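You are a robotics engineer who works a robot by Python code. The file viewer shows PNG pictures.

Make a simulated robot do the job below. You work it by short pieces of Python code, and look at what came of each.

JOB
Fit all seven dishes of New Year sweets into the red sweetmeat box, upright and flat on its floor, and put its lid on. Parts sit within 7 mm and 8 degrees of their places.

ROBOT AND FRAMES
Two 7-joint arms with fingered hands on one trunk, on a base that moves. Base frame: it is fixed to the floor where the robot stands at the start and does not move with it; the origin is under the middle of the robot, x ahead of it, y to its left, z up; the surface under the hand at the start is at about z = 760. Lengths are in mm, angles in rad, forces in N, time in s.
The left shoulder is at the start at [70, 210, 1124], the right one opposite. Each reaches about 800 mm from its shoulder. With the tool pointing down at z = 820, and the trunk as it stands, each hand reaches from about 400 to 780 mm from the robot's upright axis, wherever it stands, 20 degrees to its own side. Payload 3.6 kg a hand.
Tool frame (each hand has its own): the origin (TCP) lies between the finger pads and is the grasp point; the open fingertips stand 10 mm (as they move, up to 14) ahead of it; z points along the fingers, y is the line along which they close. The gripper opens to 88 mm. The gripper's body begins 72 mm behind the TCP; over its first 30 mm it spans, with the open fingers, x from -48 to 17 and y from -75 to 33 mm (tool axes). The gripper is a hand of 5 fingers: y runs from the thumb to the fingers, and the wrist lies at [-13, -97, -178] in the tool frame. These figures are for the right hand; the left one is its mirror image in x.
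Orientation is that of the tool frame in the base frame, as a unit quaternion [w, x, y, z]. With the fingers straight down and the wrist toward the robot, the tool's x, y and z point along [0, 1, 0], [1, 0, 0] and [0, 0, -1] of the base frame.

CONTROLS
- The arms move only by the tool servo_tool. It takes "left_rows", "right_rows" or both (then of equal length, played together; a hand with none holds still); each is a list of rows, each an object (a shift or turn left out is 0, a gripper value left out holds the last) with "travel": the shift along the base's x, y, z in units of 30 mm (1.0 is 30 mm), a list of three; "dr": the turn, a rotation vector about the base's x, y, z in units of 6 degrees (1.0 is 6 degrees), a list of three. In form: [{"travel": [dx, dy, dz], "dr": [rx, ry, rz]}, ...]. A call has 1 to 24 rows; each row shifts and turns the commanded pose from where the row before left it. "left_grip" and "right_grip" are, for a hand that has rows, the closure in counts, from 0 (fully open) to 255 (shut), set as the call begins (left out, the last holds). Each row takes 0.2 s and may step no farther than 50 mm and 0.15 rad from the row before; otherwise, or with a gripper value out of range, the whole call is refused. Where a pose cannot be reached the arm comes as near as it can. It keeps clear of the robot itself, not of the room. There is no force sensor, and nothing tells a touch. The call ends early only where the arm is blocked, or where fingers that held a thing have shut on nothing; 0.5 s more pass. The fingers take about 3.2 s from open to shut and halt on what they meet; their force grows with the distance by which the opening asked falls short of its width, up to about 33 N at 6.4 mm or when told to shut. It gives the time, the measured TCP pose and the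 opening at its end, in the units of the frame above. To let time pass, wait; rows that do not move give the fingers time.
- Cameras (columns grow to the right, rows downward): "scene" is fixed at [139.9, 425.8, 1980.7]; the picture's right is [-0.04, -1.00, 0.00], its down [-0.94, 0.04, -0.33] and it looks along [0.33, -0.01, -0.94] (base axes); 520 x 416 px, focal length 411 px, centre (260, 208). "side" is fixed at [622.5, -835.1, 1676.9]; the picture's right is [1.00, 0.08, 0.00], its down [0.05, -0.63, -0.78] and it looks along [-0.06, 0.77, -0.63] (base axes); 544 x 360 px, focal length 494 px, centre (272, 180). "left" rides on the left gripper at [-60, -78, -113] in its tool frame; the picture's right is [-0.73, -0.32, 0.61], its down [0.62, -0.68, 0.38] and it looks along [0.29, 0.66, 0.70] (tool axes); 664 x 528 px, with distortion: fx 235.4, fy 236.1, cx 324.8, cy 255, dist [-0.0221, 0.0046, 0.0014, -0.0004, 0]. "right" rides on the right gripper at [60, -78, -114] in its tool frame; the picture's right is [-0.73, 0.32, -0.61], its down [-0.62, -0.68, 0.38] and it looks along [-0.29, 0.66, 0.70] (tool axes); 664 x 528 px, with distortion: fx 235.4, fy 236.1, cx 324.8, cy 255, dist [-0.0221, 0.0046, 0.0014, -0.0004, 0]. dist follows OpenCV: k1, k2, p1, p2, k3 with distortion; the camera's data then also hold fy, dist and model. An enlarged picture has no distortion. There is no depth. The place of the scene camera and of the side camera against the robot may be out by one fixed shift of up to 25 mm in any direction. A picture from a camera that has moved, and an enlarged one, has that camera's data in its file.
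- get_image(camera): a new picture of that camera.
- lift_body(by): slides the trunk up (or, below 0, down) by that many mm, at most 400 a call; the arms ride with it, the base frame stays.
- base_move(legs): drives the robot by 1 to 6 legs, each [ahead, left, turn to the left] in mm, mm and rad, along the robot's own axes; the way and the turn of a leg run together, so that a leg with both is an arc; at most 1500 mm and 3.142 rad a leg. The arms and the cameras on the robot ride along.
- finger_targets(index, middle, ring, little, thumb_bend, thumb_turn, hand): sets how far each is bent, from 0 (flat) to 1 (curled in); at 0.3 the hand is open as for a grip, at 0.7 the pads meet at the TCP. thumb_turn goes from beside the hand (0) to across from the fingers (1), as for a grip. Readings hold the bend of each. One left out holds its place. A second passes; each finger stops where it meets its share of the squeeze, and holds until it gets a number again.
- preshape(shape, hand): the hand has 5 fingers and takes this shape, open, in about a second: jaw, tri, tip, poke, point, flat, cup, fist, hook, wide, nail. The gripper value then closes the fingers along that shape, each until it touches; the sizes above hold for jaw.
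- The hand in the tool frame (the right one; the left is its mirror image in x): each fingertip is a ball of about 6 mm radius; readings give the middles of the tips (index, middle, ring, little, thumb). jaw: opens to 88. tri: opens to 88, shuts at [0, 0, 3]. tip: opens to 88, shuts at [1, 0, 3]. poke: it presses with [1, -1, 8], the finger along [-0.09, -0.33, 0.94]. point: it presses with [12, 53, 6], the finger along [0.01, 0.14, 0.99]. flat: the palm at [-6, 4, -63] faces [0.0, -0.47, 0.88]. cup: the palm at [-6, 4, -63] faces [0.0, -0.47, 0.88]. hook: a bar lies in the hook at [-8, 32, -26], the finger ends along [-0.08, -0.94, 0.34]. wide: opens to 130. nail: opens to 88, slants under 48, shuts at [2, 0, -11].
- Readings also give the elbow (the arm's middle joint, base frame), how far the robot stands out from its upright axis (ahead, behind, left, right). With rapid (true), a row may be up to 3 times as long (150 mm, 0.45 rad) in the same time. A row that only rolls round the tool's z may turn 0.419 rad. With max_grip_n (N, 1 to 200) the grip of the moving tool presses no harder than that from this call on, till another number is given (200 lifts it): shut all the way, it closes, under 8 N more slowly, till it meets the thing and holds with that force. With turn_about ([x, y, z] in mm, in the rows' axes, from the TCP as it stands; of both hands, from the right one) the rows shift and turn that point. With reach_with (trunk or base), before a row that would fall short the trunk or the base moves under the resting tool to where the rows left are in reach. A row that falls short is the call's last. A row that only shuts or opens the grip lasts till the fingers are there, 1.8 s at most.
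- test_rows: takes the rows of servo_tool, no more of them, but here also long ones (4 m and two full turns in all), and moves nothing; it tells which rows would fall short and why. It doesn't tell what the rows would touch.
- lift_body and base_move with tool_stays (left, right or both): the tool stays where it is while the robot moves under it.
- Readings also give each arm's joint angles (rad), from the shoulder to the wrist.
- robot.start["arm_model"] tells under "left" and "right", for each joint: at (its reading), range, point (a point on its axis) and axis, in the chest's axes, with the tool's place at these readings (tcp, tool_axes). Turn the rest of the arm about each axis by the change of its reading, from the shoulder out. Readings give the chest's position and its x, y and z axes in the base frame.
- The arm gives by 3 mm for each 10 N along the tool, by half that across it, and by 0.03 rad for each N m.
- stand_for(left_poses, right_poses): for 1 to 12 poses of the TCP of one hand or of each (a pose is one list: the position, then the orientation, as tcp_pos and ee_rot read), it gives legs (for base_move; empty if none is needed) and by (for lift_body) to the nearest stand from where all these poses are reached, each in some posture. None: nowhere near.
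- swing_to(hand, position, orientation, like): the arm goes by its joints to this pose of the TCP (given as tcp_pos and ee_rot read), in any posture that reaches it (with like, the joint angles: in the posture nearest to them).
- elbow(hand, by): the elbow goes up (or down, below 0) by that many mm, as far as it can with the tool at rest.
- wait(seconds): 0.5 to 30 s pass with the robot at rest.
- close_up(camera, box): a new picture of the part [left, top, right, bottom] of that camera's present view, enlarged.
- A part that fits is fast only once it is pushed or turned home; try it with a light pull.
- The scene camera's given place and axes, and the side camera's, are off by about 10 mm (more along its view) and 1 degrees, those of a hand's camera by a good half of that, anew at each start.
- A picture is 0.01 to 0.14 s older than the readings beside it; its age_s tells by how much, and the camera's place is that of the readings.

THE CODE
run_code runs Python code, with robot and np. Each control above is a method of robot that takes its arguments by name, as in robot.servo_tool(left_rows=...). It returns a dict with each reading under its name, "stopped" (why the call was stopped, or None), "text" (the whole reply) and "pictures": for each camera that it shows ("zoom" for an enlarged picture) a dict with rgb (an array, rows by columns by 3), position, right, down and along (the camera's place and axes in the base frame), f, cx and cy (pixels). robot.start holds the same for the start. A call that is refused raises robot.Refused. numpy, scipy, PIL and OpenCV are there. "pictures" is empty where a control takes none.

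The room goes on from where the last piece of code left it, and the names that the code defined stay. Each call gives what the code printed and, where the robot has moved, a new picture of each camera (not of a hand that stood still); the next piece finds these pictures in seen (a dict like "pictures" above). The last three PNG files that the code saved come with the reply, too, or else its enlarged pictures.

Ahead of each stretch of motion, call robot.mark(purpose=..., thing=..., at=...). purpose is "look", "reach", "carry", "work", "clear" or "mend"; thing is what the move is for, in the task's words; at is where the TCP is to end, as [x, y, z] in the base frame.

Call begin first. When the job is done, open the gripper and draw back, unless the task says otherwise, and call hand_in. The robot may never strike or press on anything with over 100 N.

Request:
begin()

```text
The code runs in /workdir/runs/start0.
time: 0.0
left_tcp_pos: [349.7, 448.5, 1036.4]
left_ee_rot: [-0.001, 0.706, 0.708, -0.001]
left_finger_gap: 87.7
left_shape: jaw
left_bend: [0.3, 0.3, 0.3, 0.3, 0.3, 0.97]
left_fingertips: [[-5.3, 48.8, 1.8], [8.7, 49.6, 2.3], [22.9, 50.1, 0.5], [36.1, 48.9, -16.4], [0.2, -49.5, 2.2]]
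left_joint angles: [-1.066, 1.189, 1.545, 2.21, 1.518, -1.412, 0.26]
left_elbow: [-6.7, 506.9, 1079.9]
right_tcp_pos: [559.4, 6.3, 987.1]
right_ee_rot: [0.001, 0.707, 0.707, -0.001]
right_finger_gap: 87.6
right_shape: jaw
right_bend: [0.3, 0.3, 0.3, 0.3, 0.3, 0.97]
right_fingertips: [[5.5, 49.0, 2.4], [-9.0, 50.0, 2.8], [-22.7, 50.1, 0.4], [-35.9, 48.1, -16.5], [0.7, -49.5, 0.9]]
right_joint angles: [1.726, 0.34, -1.634, 1.689, -2.063, 1.41, -1.738]
right_elbow: [366.8, -283.3, 1168.6]
trunk travel left (down, up): [-660.0, 280.0]
robot x, y, heading: [-3.0, -1.2, -0.001]
stands out: [623.0, 267.0, 565.0, 342.0]
chest position: [2.1, 1.9, 1124.8]
chest axes: [[1.0, 0.0, -0.0021], [0.0, 1.0, -0.0015], [0.0021, 0.0015, 1.0]]
at 0 s; pictures: scene, right, left, side
```

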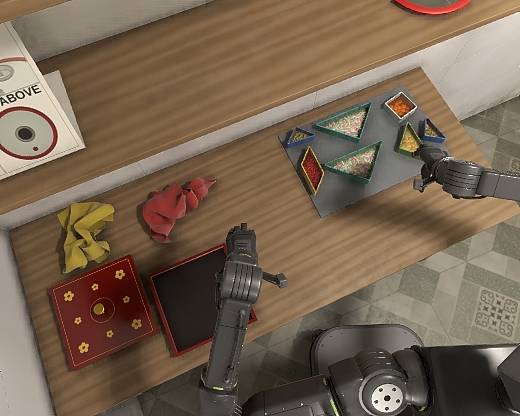

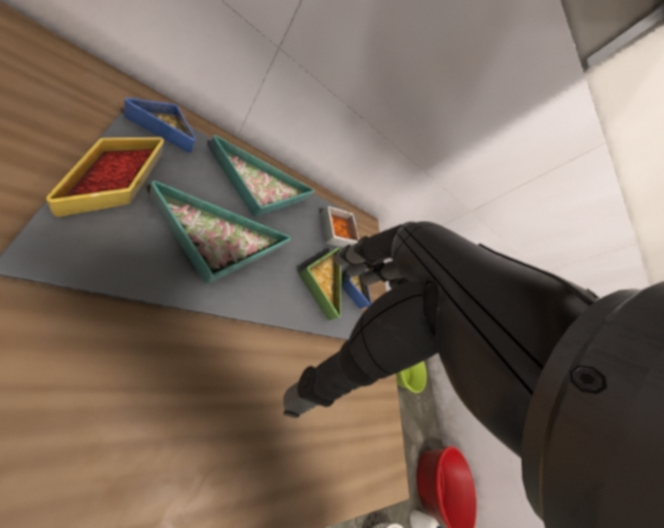

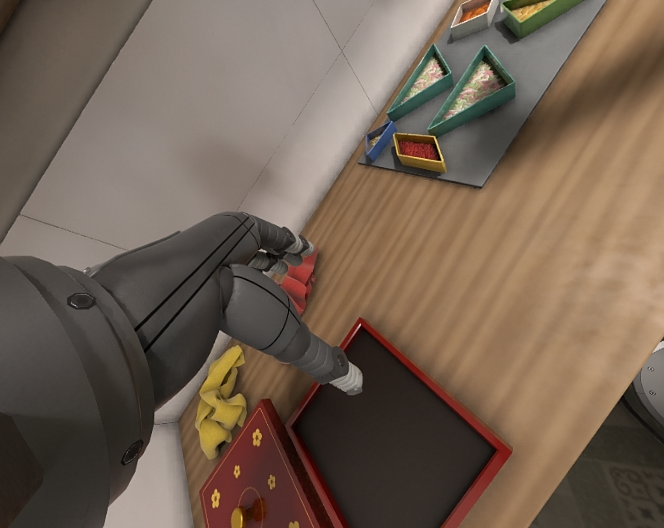

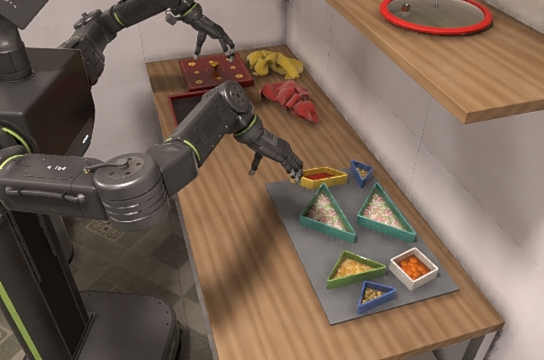

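```python
from PIL import Image
import json
print(robot.start.keys())
print(json.dumps(robot.start["arm_model"], default=str)[:3000])
for k,v in robot.start["pictures"].items():
    print(k,{a:(b if a!='rgb' else b.shape) for a,b in v.items()})
Z={}
def zoom(cam,box,name=None):
    r=robot.close_up(camera=cam,box=box)
    p=r["pictures"]["zoom"]
    if name: 
        Z[name]=p
        Image.fromarray(p['rgb']).save(name+'.png')
    return p
p=zoom('scene',[270,60,460,230],'s_mat'); print({a:(b if a!='rgb' else b.shape) for a,b in p.items()})
p=zoom('scene',[40,220,270,390],'s_box')
p=zoom('side',[270,150,470,330],'d_mat')
```

```text
dict_keys(['stopped', 'text', 'time', 'left_tcp_pos', 'left_ee_rot', 'left_finger_gap', 'left_shape', 'left_bend', 'left_fingertips', 'left_joint angles', 'left_elbow', 'right_tcp_pos', 'right_ee_rot', 'right_finger_gap', 'right_shape', 'right_bend', 'right_fingertips', 'right_joint angles', 'right_elbow', 'trunk travel left (down, up)', 'robot x, y, heading', 'stands out', 'chest position', 'chest axes', 'pictures', 'arm_model'])
{"left": {"at": [-1.0664, 1.18909, 1.54531, 2.20924, 1.51931, -1.41249, 0.25953], "range": [[-1.15192, 2.96706], [-0.40143, 2.56563], [-2.56563, 2.56563], [0.03491, 2.51327], [-2.86234, 2.86234], [-1.41372, 1.41372], [-3.00197, 3.00197]], "point": [[67.7, 140.7, 0.5], [67.7, 208.6, 0.6], [37.7, 294.0, -15.9], [-8.3, 504.2, -41.9], [78.1, 508.6, 3.3], [247.5, 458.2, 92.6], [280.8, 458.2, 48.8]], "axis": [[0.0, -1.0, -0.0015], [0.485, 0.0013, -0.8745], [0.3258, -0.9283, 0.1793], [0.4643, -0.0081, -0.8857], [-0.8555, 0.2546, -0.4508], [-0.205, -0.9661, -0.1567], [-0.6043, -0.001, 0.7967]], "slides": [false, false, false, false, false, false, false], "tcp": [345.0, 445.8, -85.0], "tool_axes": [[0.0005, 1.0, 0.0017], [1.0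, -0.0005, 0.0031], [0.0031, 0.0017, -1.0]]}, "right": {"at": [1.72683, 0.34051, -1.63398, 1.68965, -2.06368, 1.41075, -1.73765], "range": [[-1.15192, 2.96706], [-0.40143, 2.56563], [-2.56563, 2.56563], [0.03491, 2.51327], [-2.86234, 2.86234], [-1.41372, 1.41372], [-3.00197, 3.00197]], "point": [[67.7, -144.1, 0.1], [67.7, -212.0, 0.0], [153.4, -242.7, 13.6], [363.1, -287.1, 45.1], [412.3, -202.8, 46.9], [457.1, -9.9, 41.8], [490.4, -9.8, -2.0]], "axis": [[0.0, -1.0, -0.0015], [0.1573, 0.0015, -0.9875], [0.9309, -0.3341, 0.1478], [-0.1362, 0.058, 0.989], [0.2263, 0.9737, -0.0259], [-0.7853, 0.1666, -0.5963], [0.605, 0.0018, -0.7962]], "slides": [false, false, false, false, false, false, false], "tcp": [554.7, 3.0, -135.7], "tool_axes": [[-0.0007, 1.0, 0.0017], [1.0, 0.0007, 0.004], [0.004, 0.0017, -1.0]]}}
scene {'position': array([ 139.9,  425.8, 1980.7]), 'right': array([-0.0374, -0.9993,  0.    ]), 'down': array([-0.9425,  0.0353, -0.3323]), 'along': array([ 0.3321, -0.0124, -0.9432]), 'f': 410.8, 'cx': 260.0, 'cy': 208.0, 'age_s': 0.051, 'rgb': (416, 520, 3)}
right {'position': array([ 482.2,   66.8, 1100.4]), 'right': array([ 0.3242, -0.725 ,  0.6077]), 'down': array([-0.6808, -0.6248, -0.3822]), 'along': array([ 0.6568, -0.2898, -0.6961]), 'f': 235.4, 'cx': 324.8, 'cy': 255.0, 'fy': 236.1, 'dist': array([-0.0221,  0.0046,  0.0014, -0.0004,  0.    ]), 'model': 'radial', 'age_s': 0.041, 'rgb': (528, 664, 3)}
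left {'position': array([ 271.1,  389.7, 1151.8]), 'right': array([-0.3236, -0.7269, -0.6056]), 'down': array([-0.6813,  0.6233, -0.3839]), 'along': array([ 0.6566,  0.2884, -0.697 ]), 'f': 235.4, 'cx': 324.8, 'cy': 255.0, 'fy': 236.1, 'dist': array([-0.0221,  0.0046,  0.0014, -0.0004,  0.    ]), 'model': 'radial', 'age_s': 0.055, 'rgb': (528, 664, 3)}
side {'position': array([ 622.5, -835.1, 1676.9]), 'right': array([0.9971, 0.0756, 0.    ]), 'down': array([ 0.0476, -0.6277, -0.777 ]), 'along': array([-0.0588,  0.7748, -0.6295]), 'f': 494.5, 'cx': 272.0, 'cy': 180.0, 'age_s': 0.063, 'rgb': (360, 544, 3)}
{'position': array([ 139.9,  425.8, 1980.7]), 'right': array([-0.0374, -0.9993,  0.    ]), 'down': array([-0.9425,  0.0353, -0.3323]), 'along': array([ 0.3321, -0.0124, -0.9432]), 'f': 1005.3, 'cx': 3.1, 'cy': 362.2, 'age_s': 0.051, 'rgb': (416, 520, 3)}
at 0 s; pictures: s_mat.png, s_box.png, d_mat.png
```

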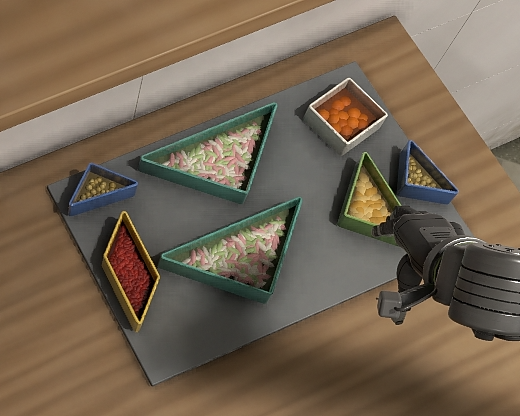

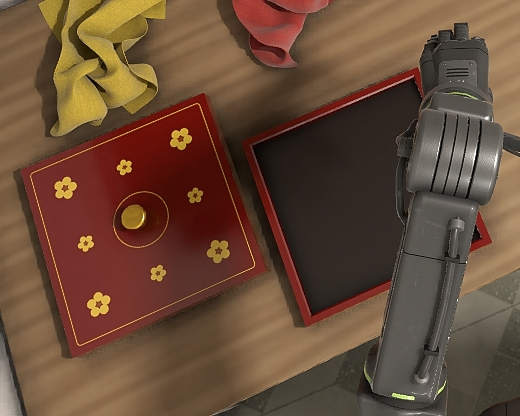

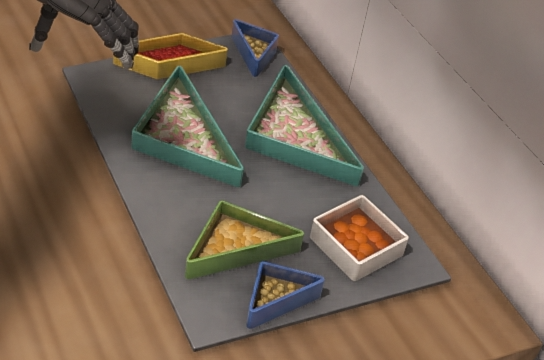

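```python
p=zoom('scene',[0,10,130,190],'s_sheet')
p=zoom('side',[150,40,290,140],'d_box')
p=zoom('left',[180,280,530,528],'l_box');print({a:(b if a!='rgb' else b.shape) for a,b in p.items()})
```

```text
{'position': array([ 271.1,  389.7, 1151.8]), 'right': array([-0.3236, -0.7269, -0.6056]), 'down': array([-0.6813,  0.6233, -0.3839]), 'along': array([ 0.6566,  0.2884, -0.697 ]), 'f': 436.5, 'cx': 273.8, 'cy': 2.3, 'age_s': 0.055, 'rgb': (524, 664, 3)}
at 0 s; pictures: s_sheet.png, d_box.png, l_box.png
```

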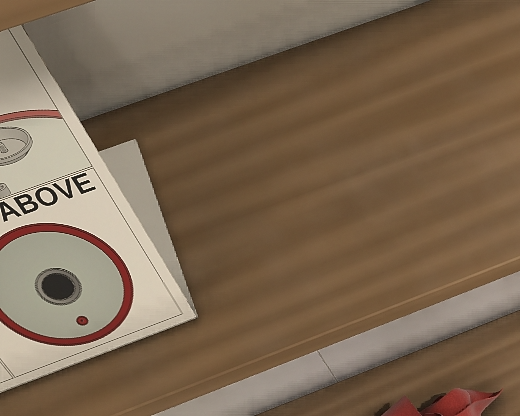

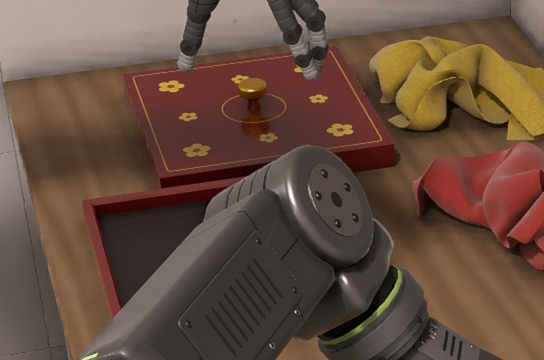

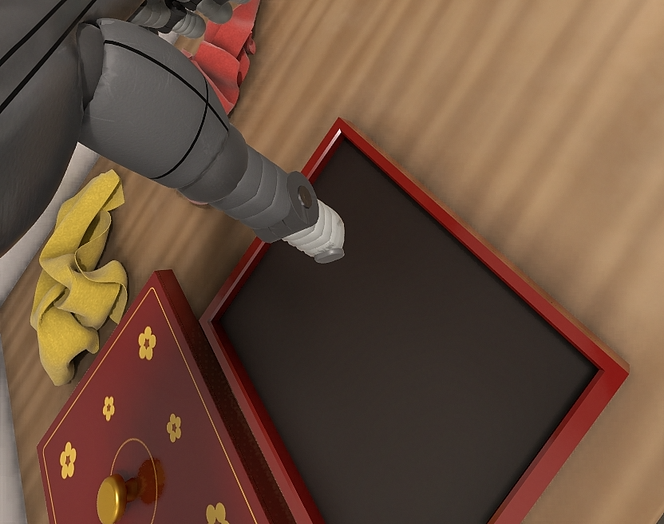

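```python
import cv2
from scipy.spatial.transform import Rotation as Rot
def proj(p,P):
    P=np.atleast_2d(np.array(P,float))-p['position']
    x=P@p['right'];y=P@p['down'];z=P@p['along']
    x=x/z;y=y/z
    if p.get('dist') is not None:
        k1,k2,p1,p2,k3=p['dist'];r2=x*x+y*y;c=1+k1*r2+k2*r2**2+k3*r2**3
        x,y=x*c+2*p1*x*y+p2*(r2+2*x*x),y*c+p1*(r2+2*y*y)+2*p2*x*y
    return np.c_[p['f']*x+p['cx'],p.get('fy',p['f'])*y+p['cy']]
def ray(p,uv):
    uv=np.atleast_2d(np.array(uv,float))
    if p.get('dist') is not None:
        K=np.array([[p['f'],0,p['cx']],[0,p['fy'],p['cy']],[0,0,1]])
        n=cv2.undistortPoints(uv.reshape(-1,1,2),K,np.array(p['dist'])).reshape(-1,2)
    else:
        n=(uv-[p['cx'],p['cy']])/p['f']
    d=n[:,:1]*p['right']+n[:,1:]*p['down']+p['along']
    return d/np.linalg.norm(d,axis=1,keepdims=True)
def onz(p,uv,z):
    d=ray(p,uv);t=(z-p['position'][2])/d[:,2]
    return p['position']+d*t[:,None]
def show(p,name,s=2,grid=True,polys=None,pts=None):
    im=cv2.resize(p['rgb'],None,fx=s,fy=s,interpolation=cv2.INTER_CUBIC).copy()
    H,W=p['rgb'].shape[:2]
    if grid:
        for x in range(0,W,50):
            cv2.line(im,(int((x+.5)*s),0),(int((x+.5)*s),8),(255,255,0),1);cv2.putText(im,str(x),(int(x*s)+2,20),0,0.4,(255,255,0),1)
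        for y in range(0,H,50):
            cv2.line(im,(0,int((y+.5)*s)),(8,int((y+.5)*s)),(255,255,0),1);cv2.putText(im,str(y),(10,int(y*s)+4),0,0.4,(255,255,0),1)
    if polys:
        for P in polys:
            uv=(proj(p,P))*s-.5
            cv2.polylines(im,[np.round(uv*16).astype(np.int32)],True,(0,255,255),1,cv2.LINE_AA,4)
    if pts is not None:
        for uv in (proj(p,pts))*s-.5:
            cv2.drawMarker(im,(int(round(uv[0])),int(round(uv[1]))),(255,0,255),cv2.MARKER_CROSS,10,1)
    Image.fromarray(im).save(name+'.png')
def zz(cam,box,name,s=2,**k):
    p=robot.close_up(camera=cam,box=box)["pictures"]["zoom"];Z[name]=p;show(p,name,s,**k);return p
zz('scene',[275,115,385,203],'s1')
zz('scene',[350,80,460,168],'s2')
zz('side',[290,155,425,245],'d1')
```

```text
at 0 s; pictures: s1.png, s2.png, d1.png
```

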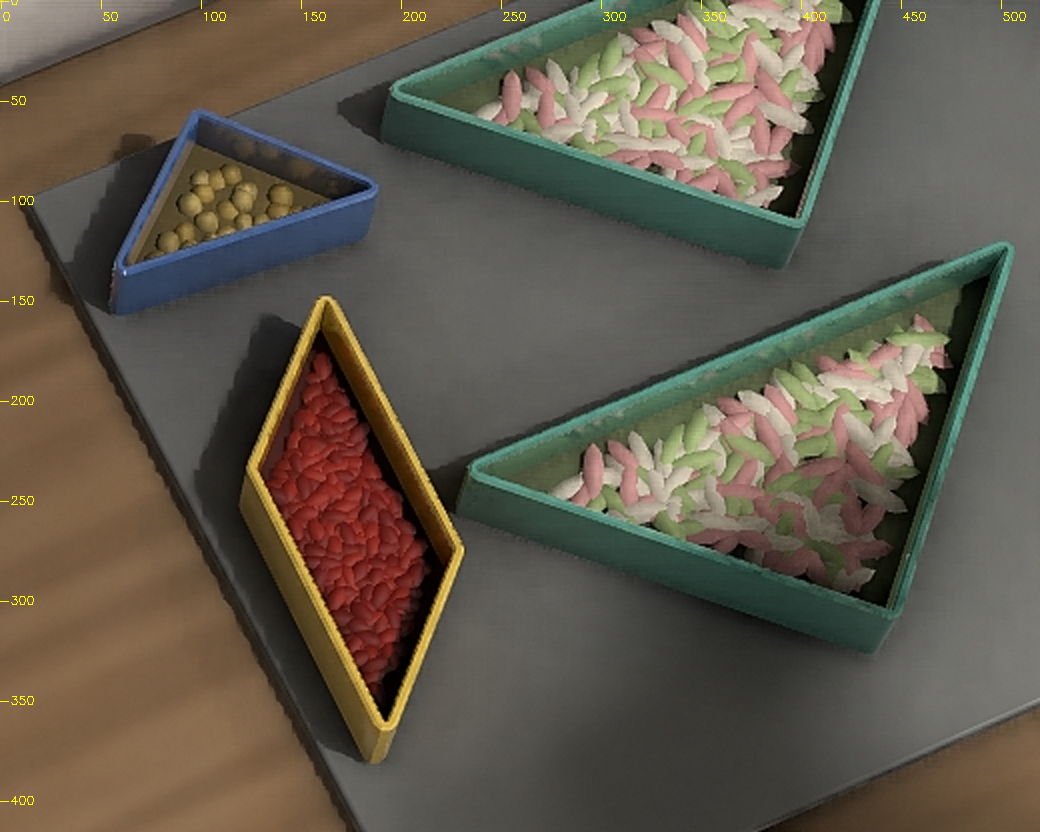

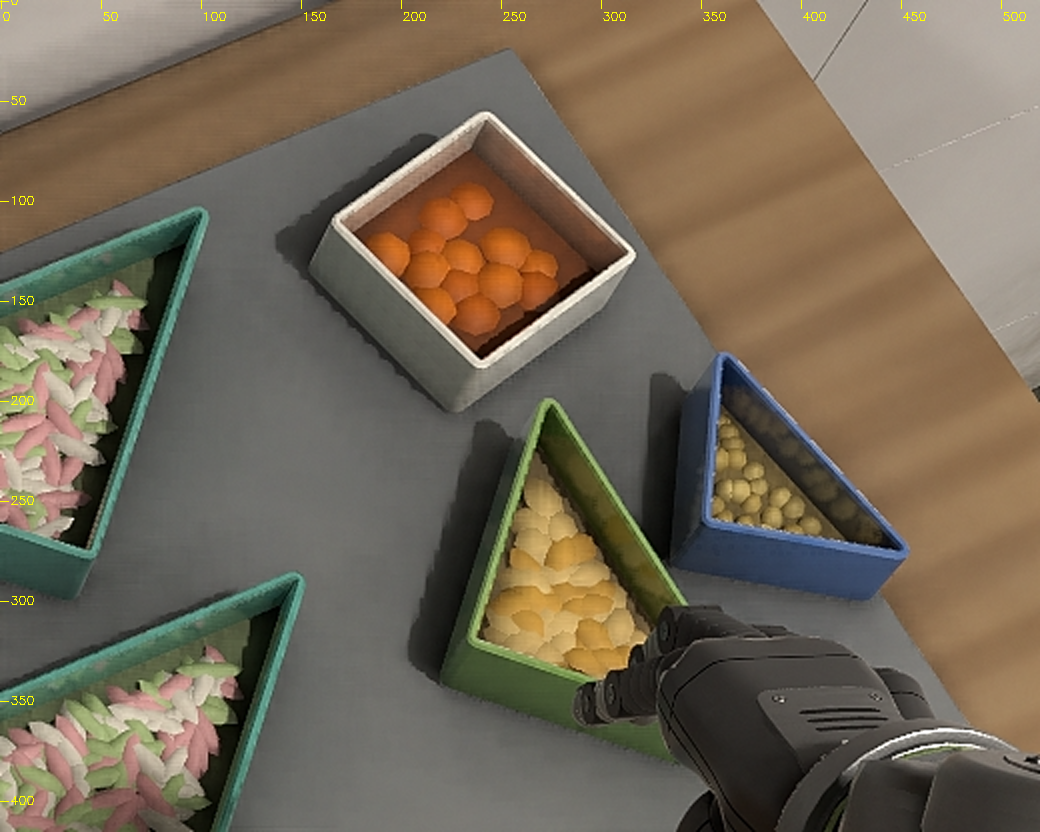

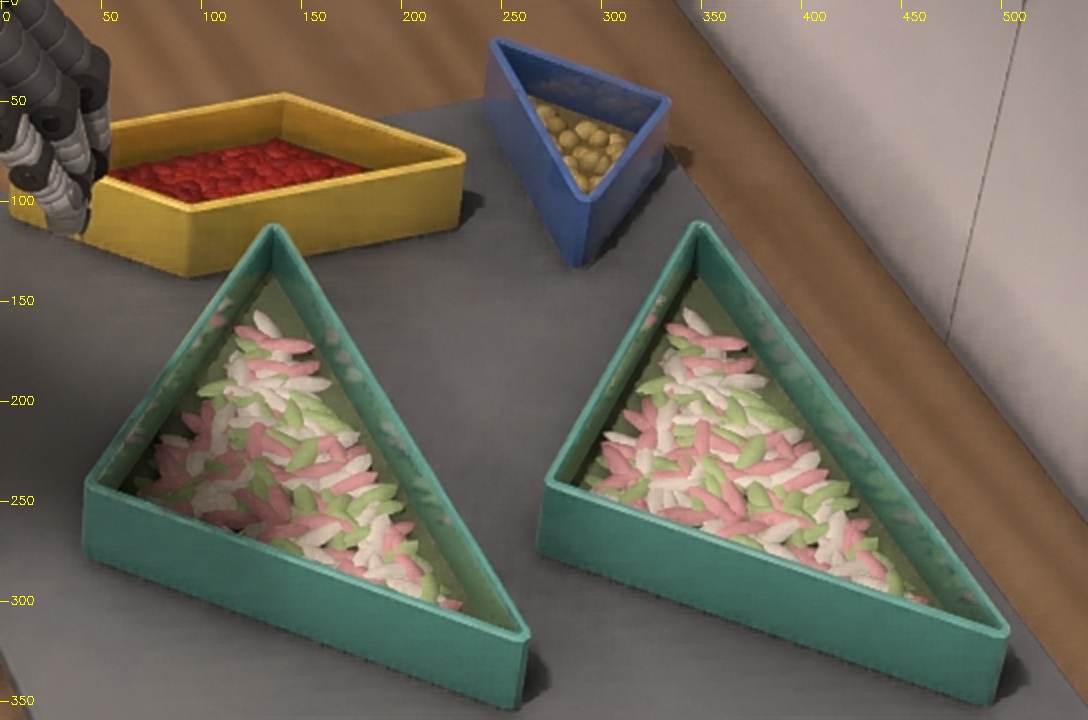

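```python
zz('side',[315,235,465,335],'d2')
zz('right',[30,80,390,340],'r1')
zz('left',[345,0,600,200],'l1')
```

```text
at 0 s; pictures: d2.png, r1.png, l1.png
```

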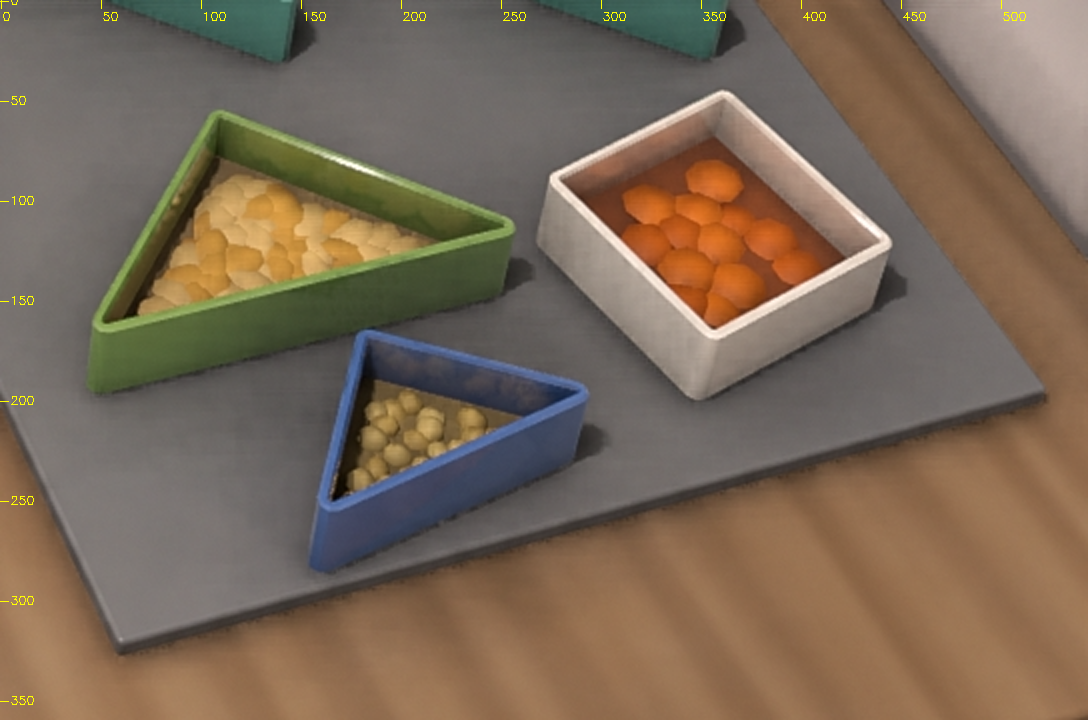

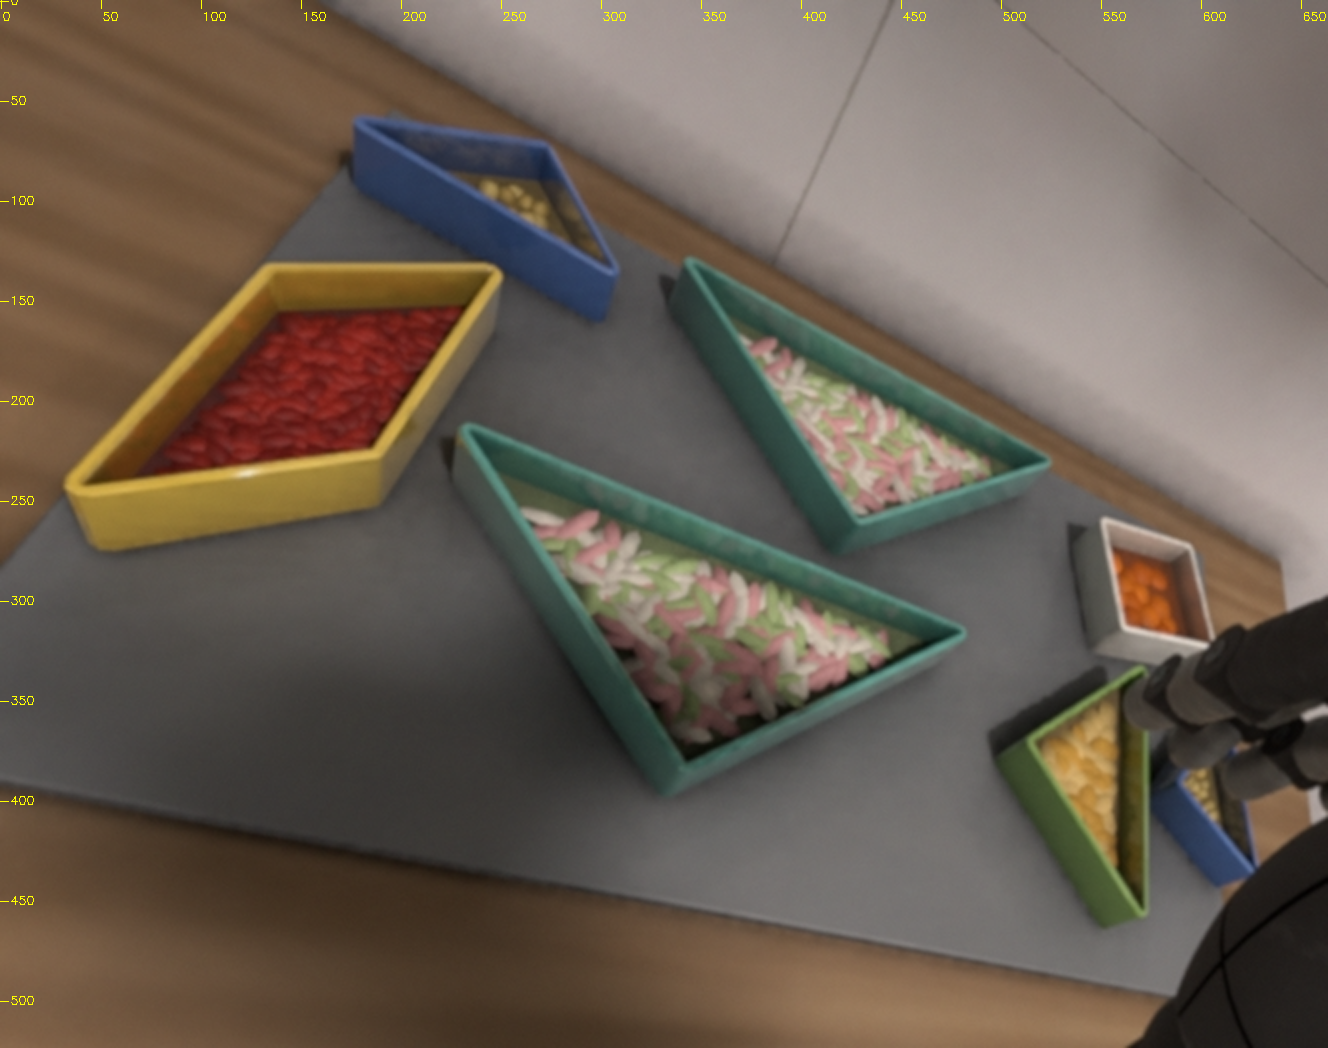

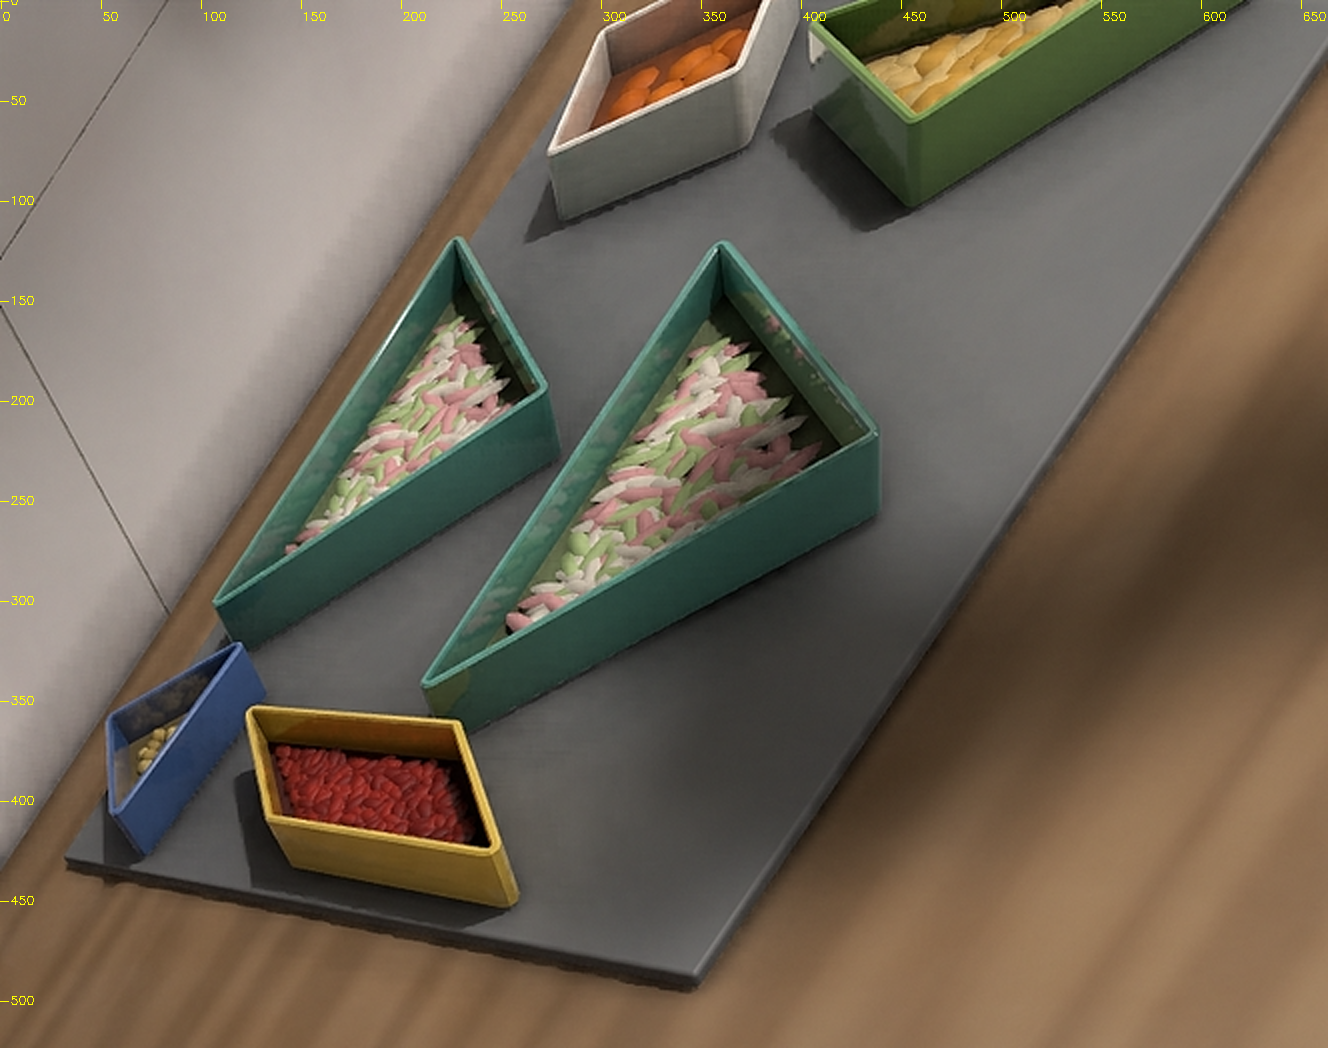

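```python
zz('scene',[135,235,275,365],'s3')
zz('scene',[40,250,175,375],'s4')
zz('left',[260,300,530,528],'l2')
```

```text
at 0 s; pictures: s3.png, s4.png, l2.png
```

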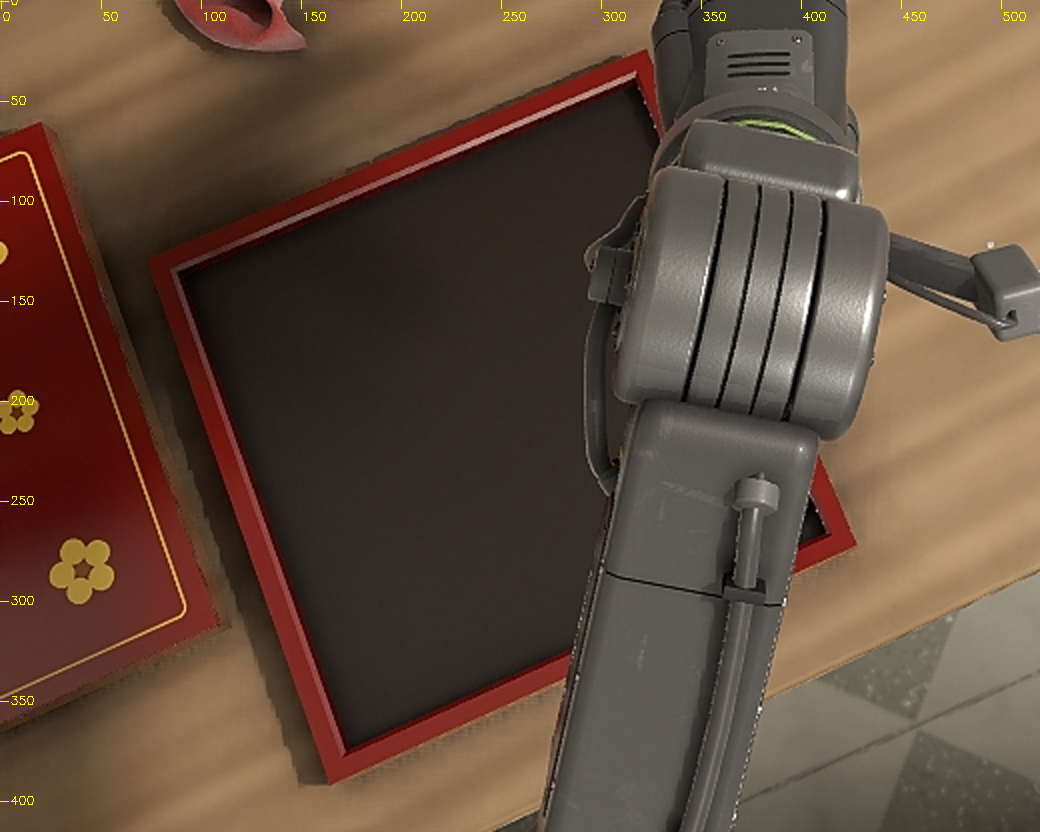

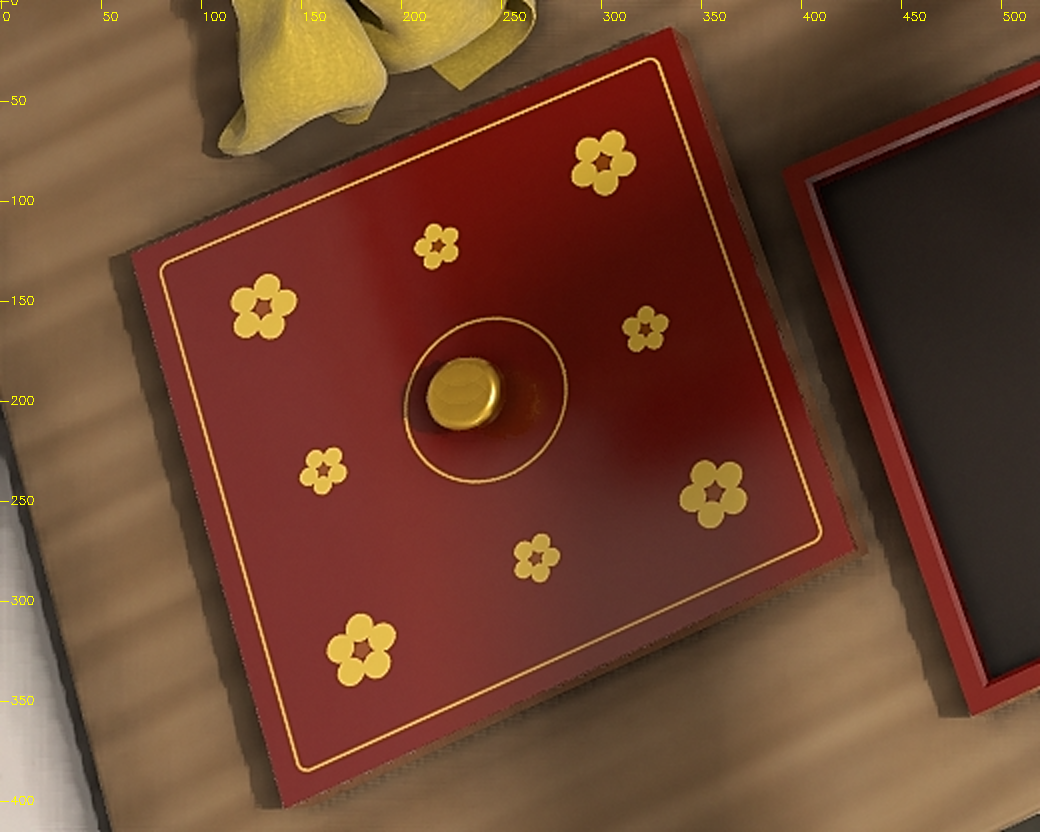

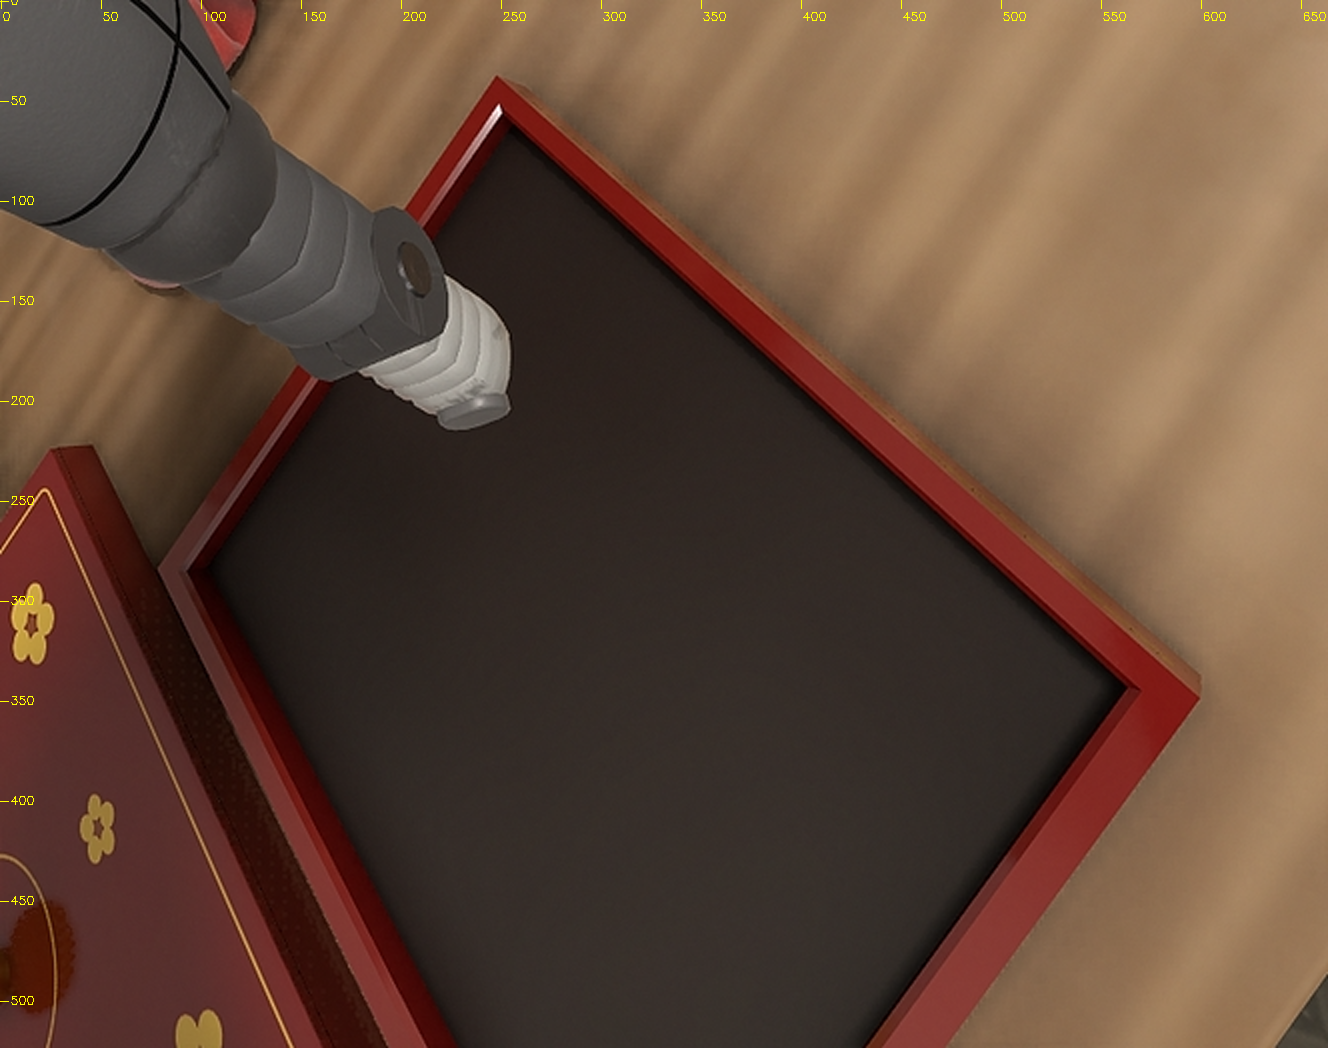

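```python
zz('side',[160,35,270,110],'d3')
zz('left',[185,385,355,528],'l3')
zz('side',[235,135,325,195],'d4')
```

```text
at 0 s; pictures: d3.png, l3.png, d4.png
```

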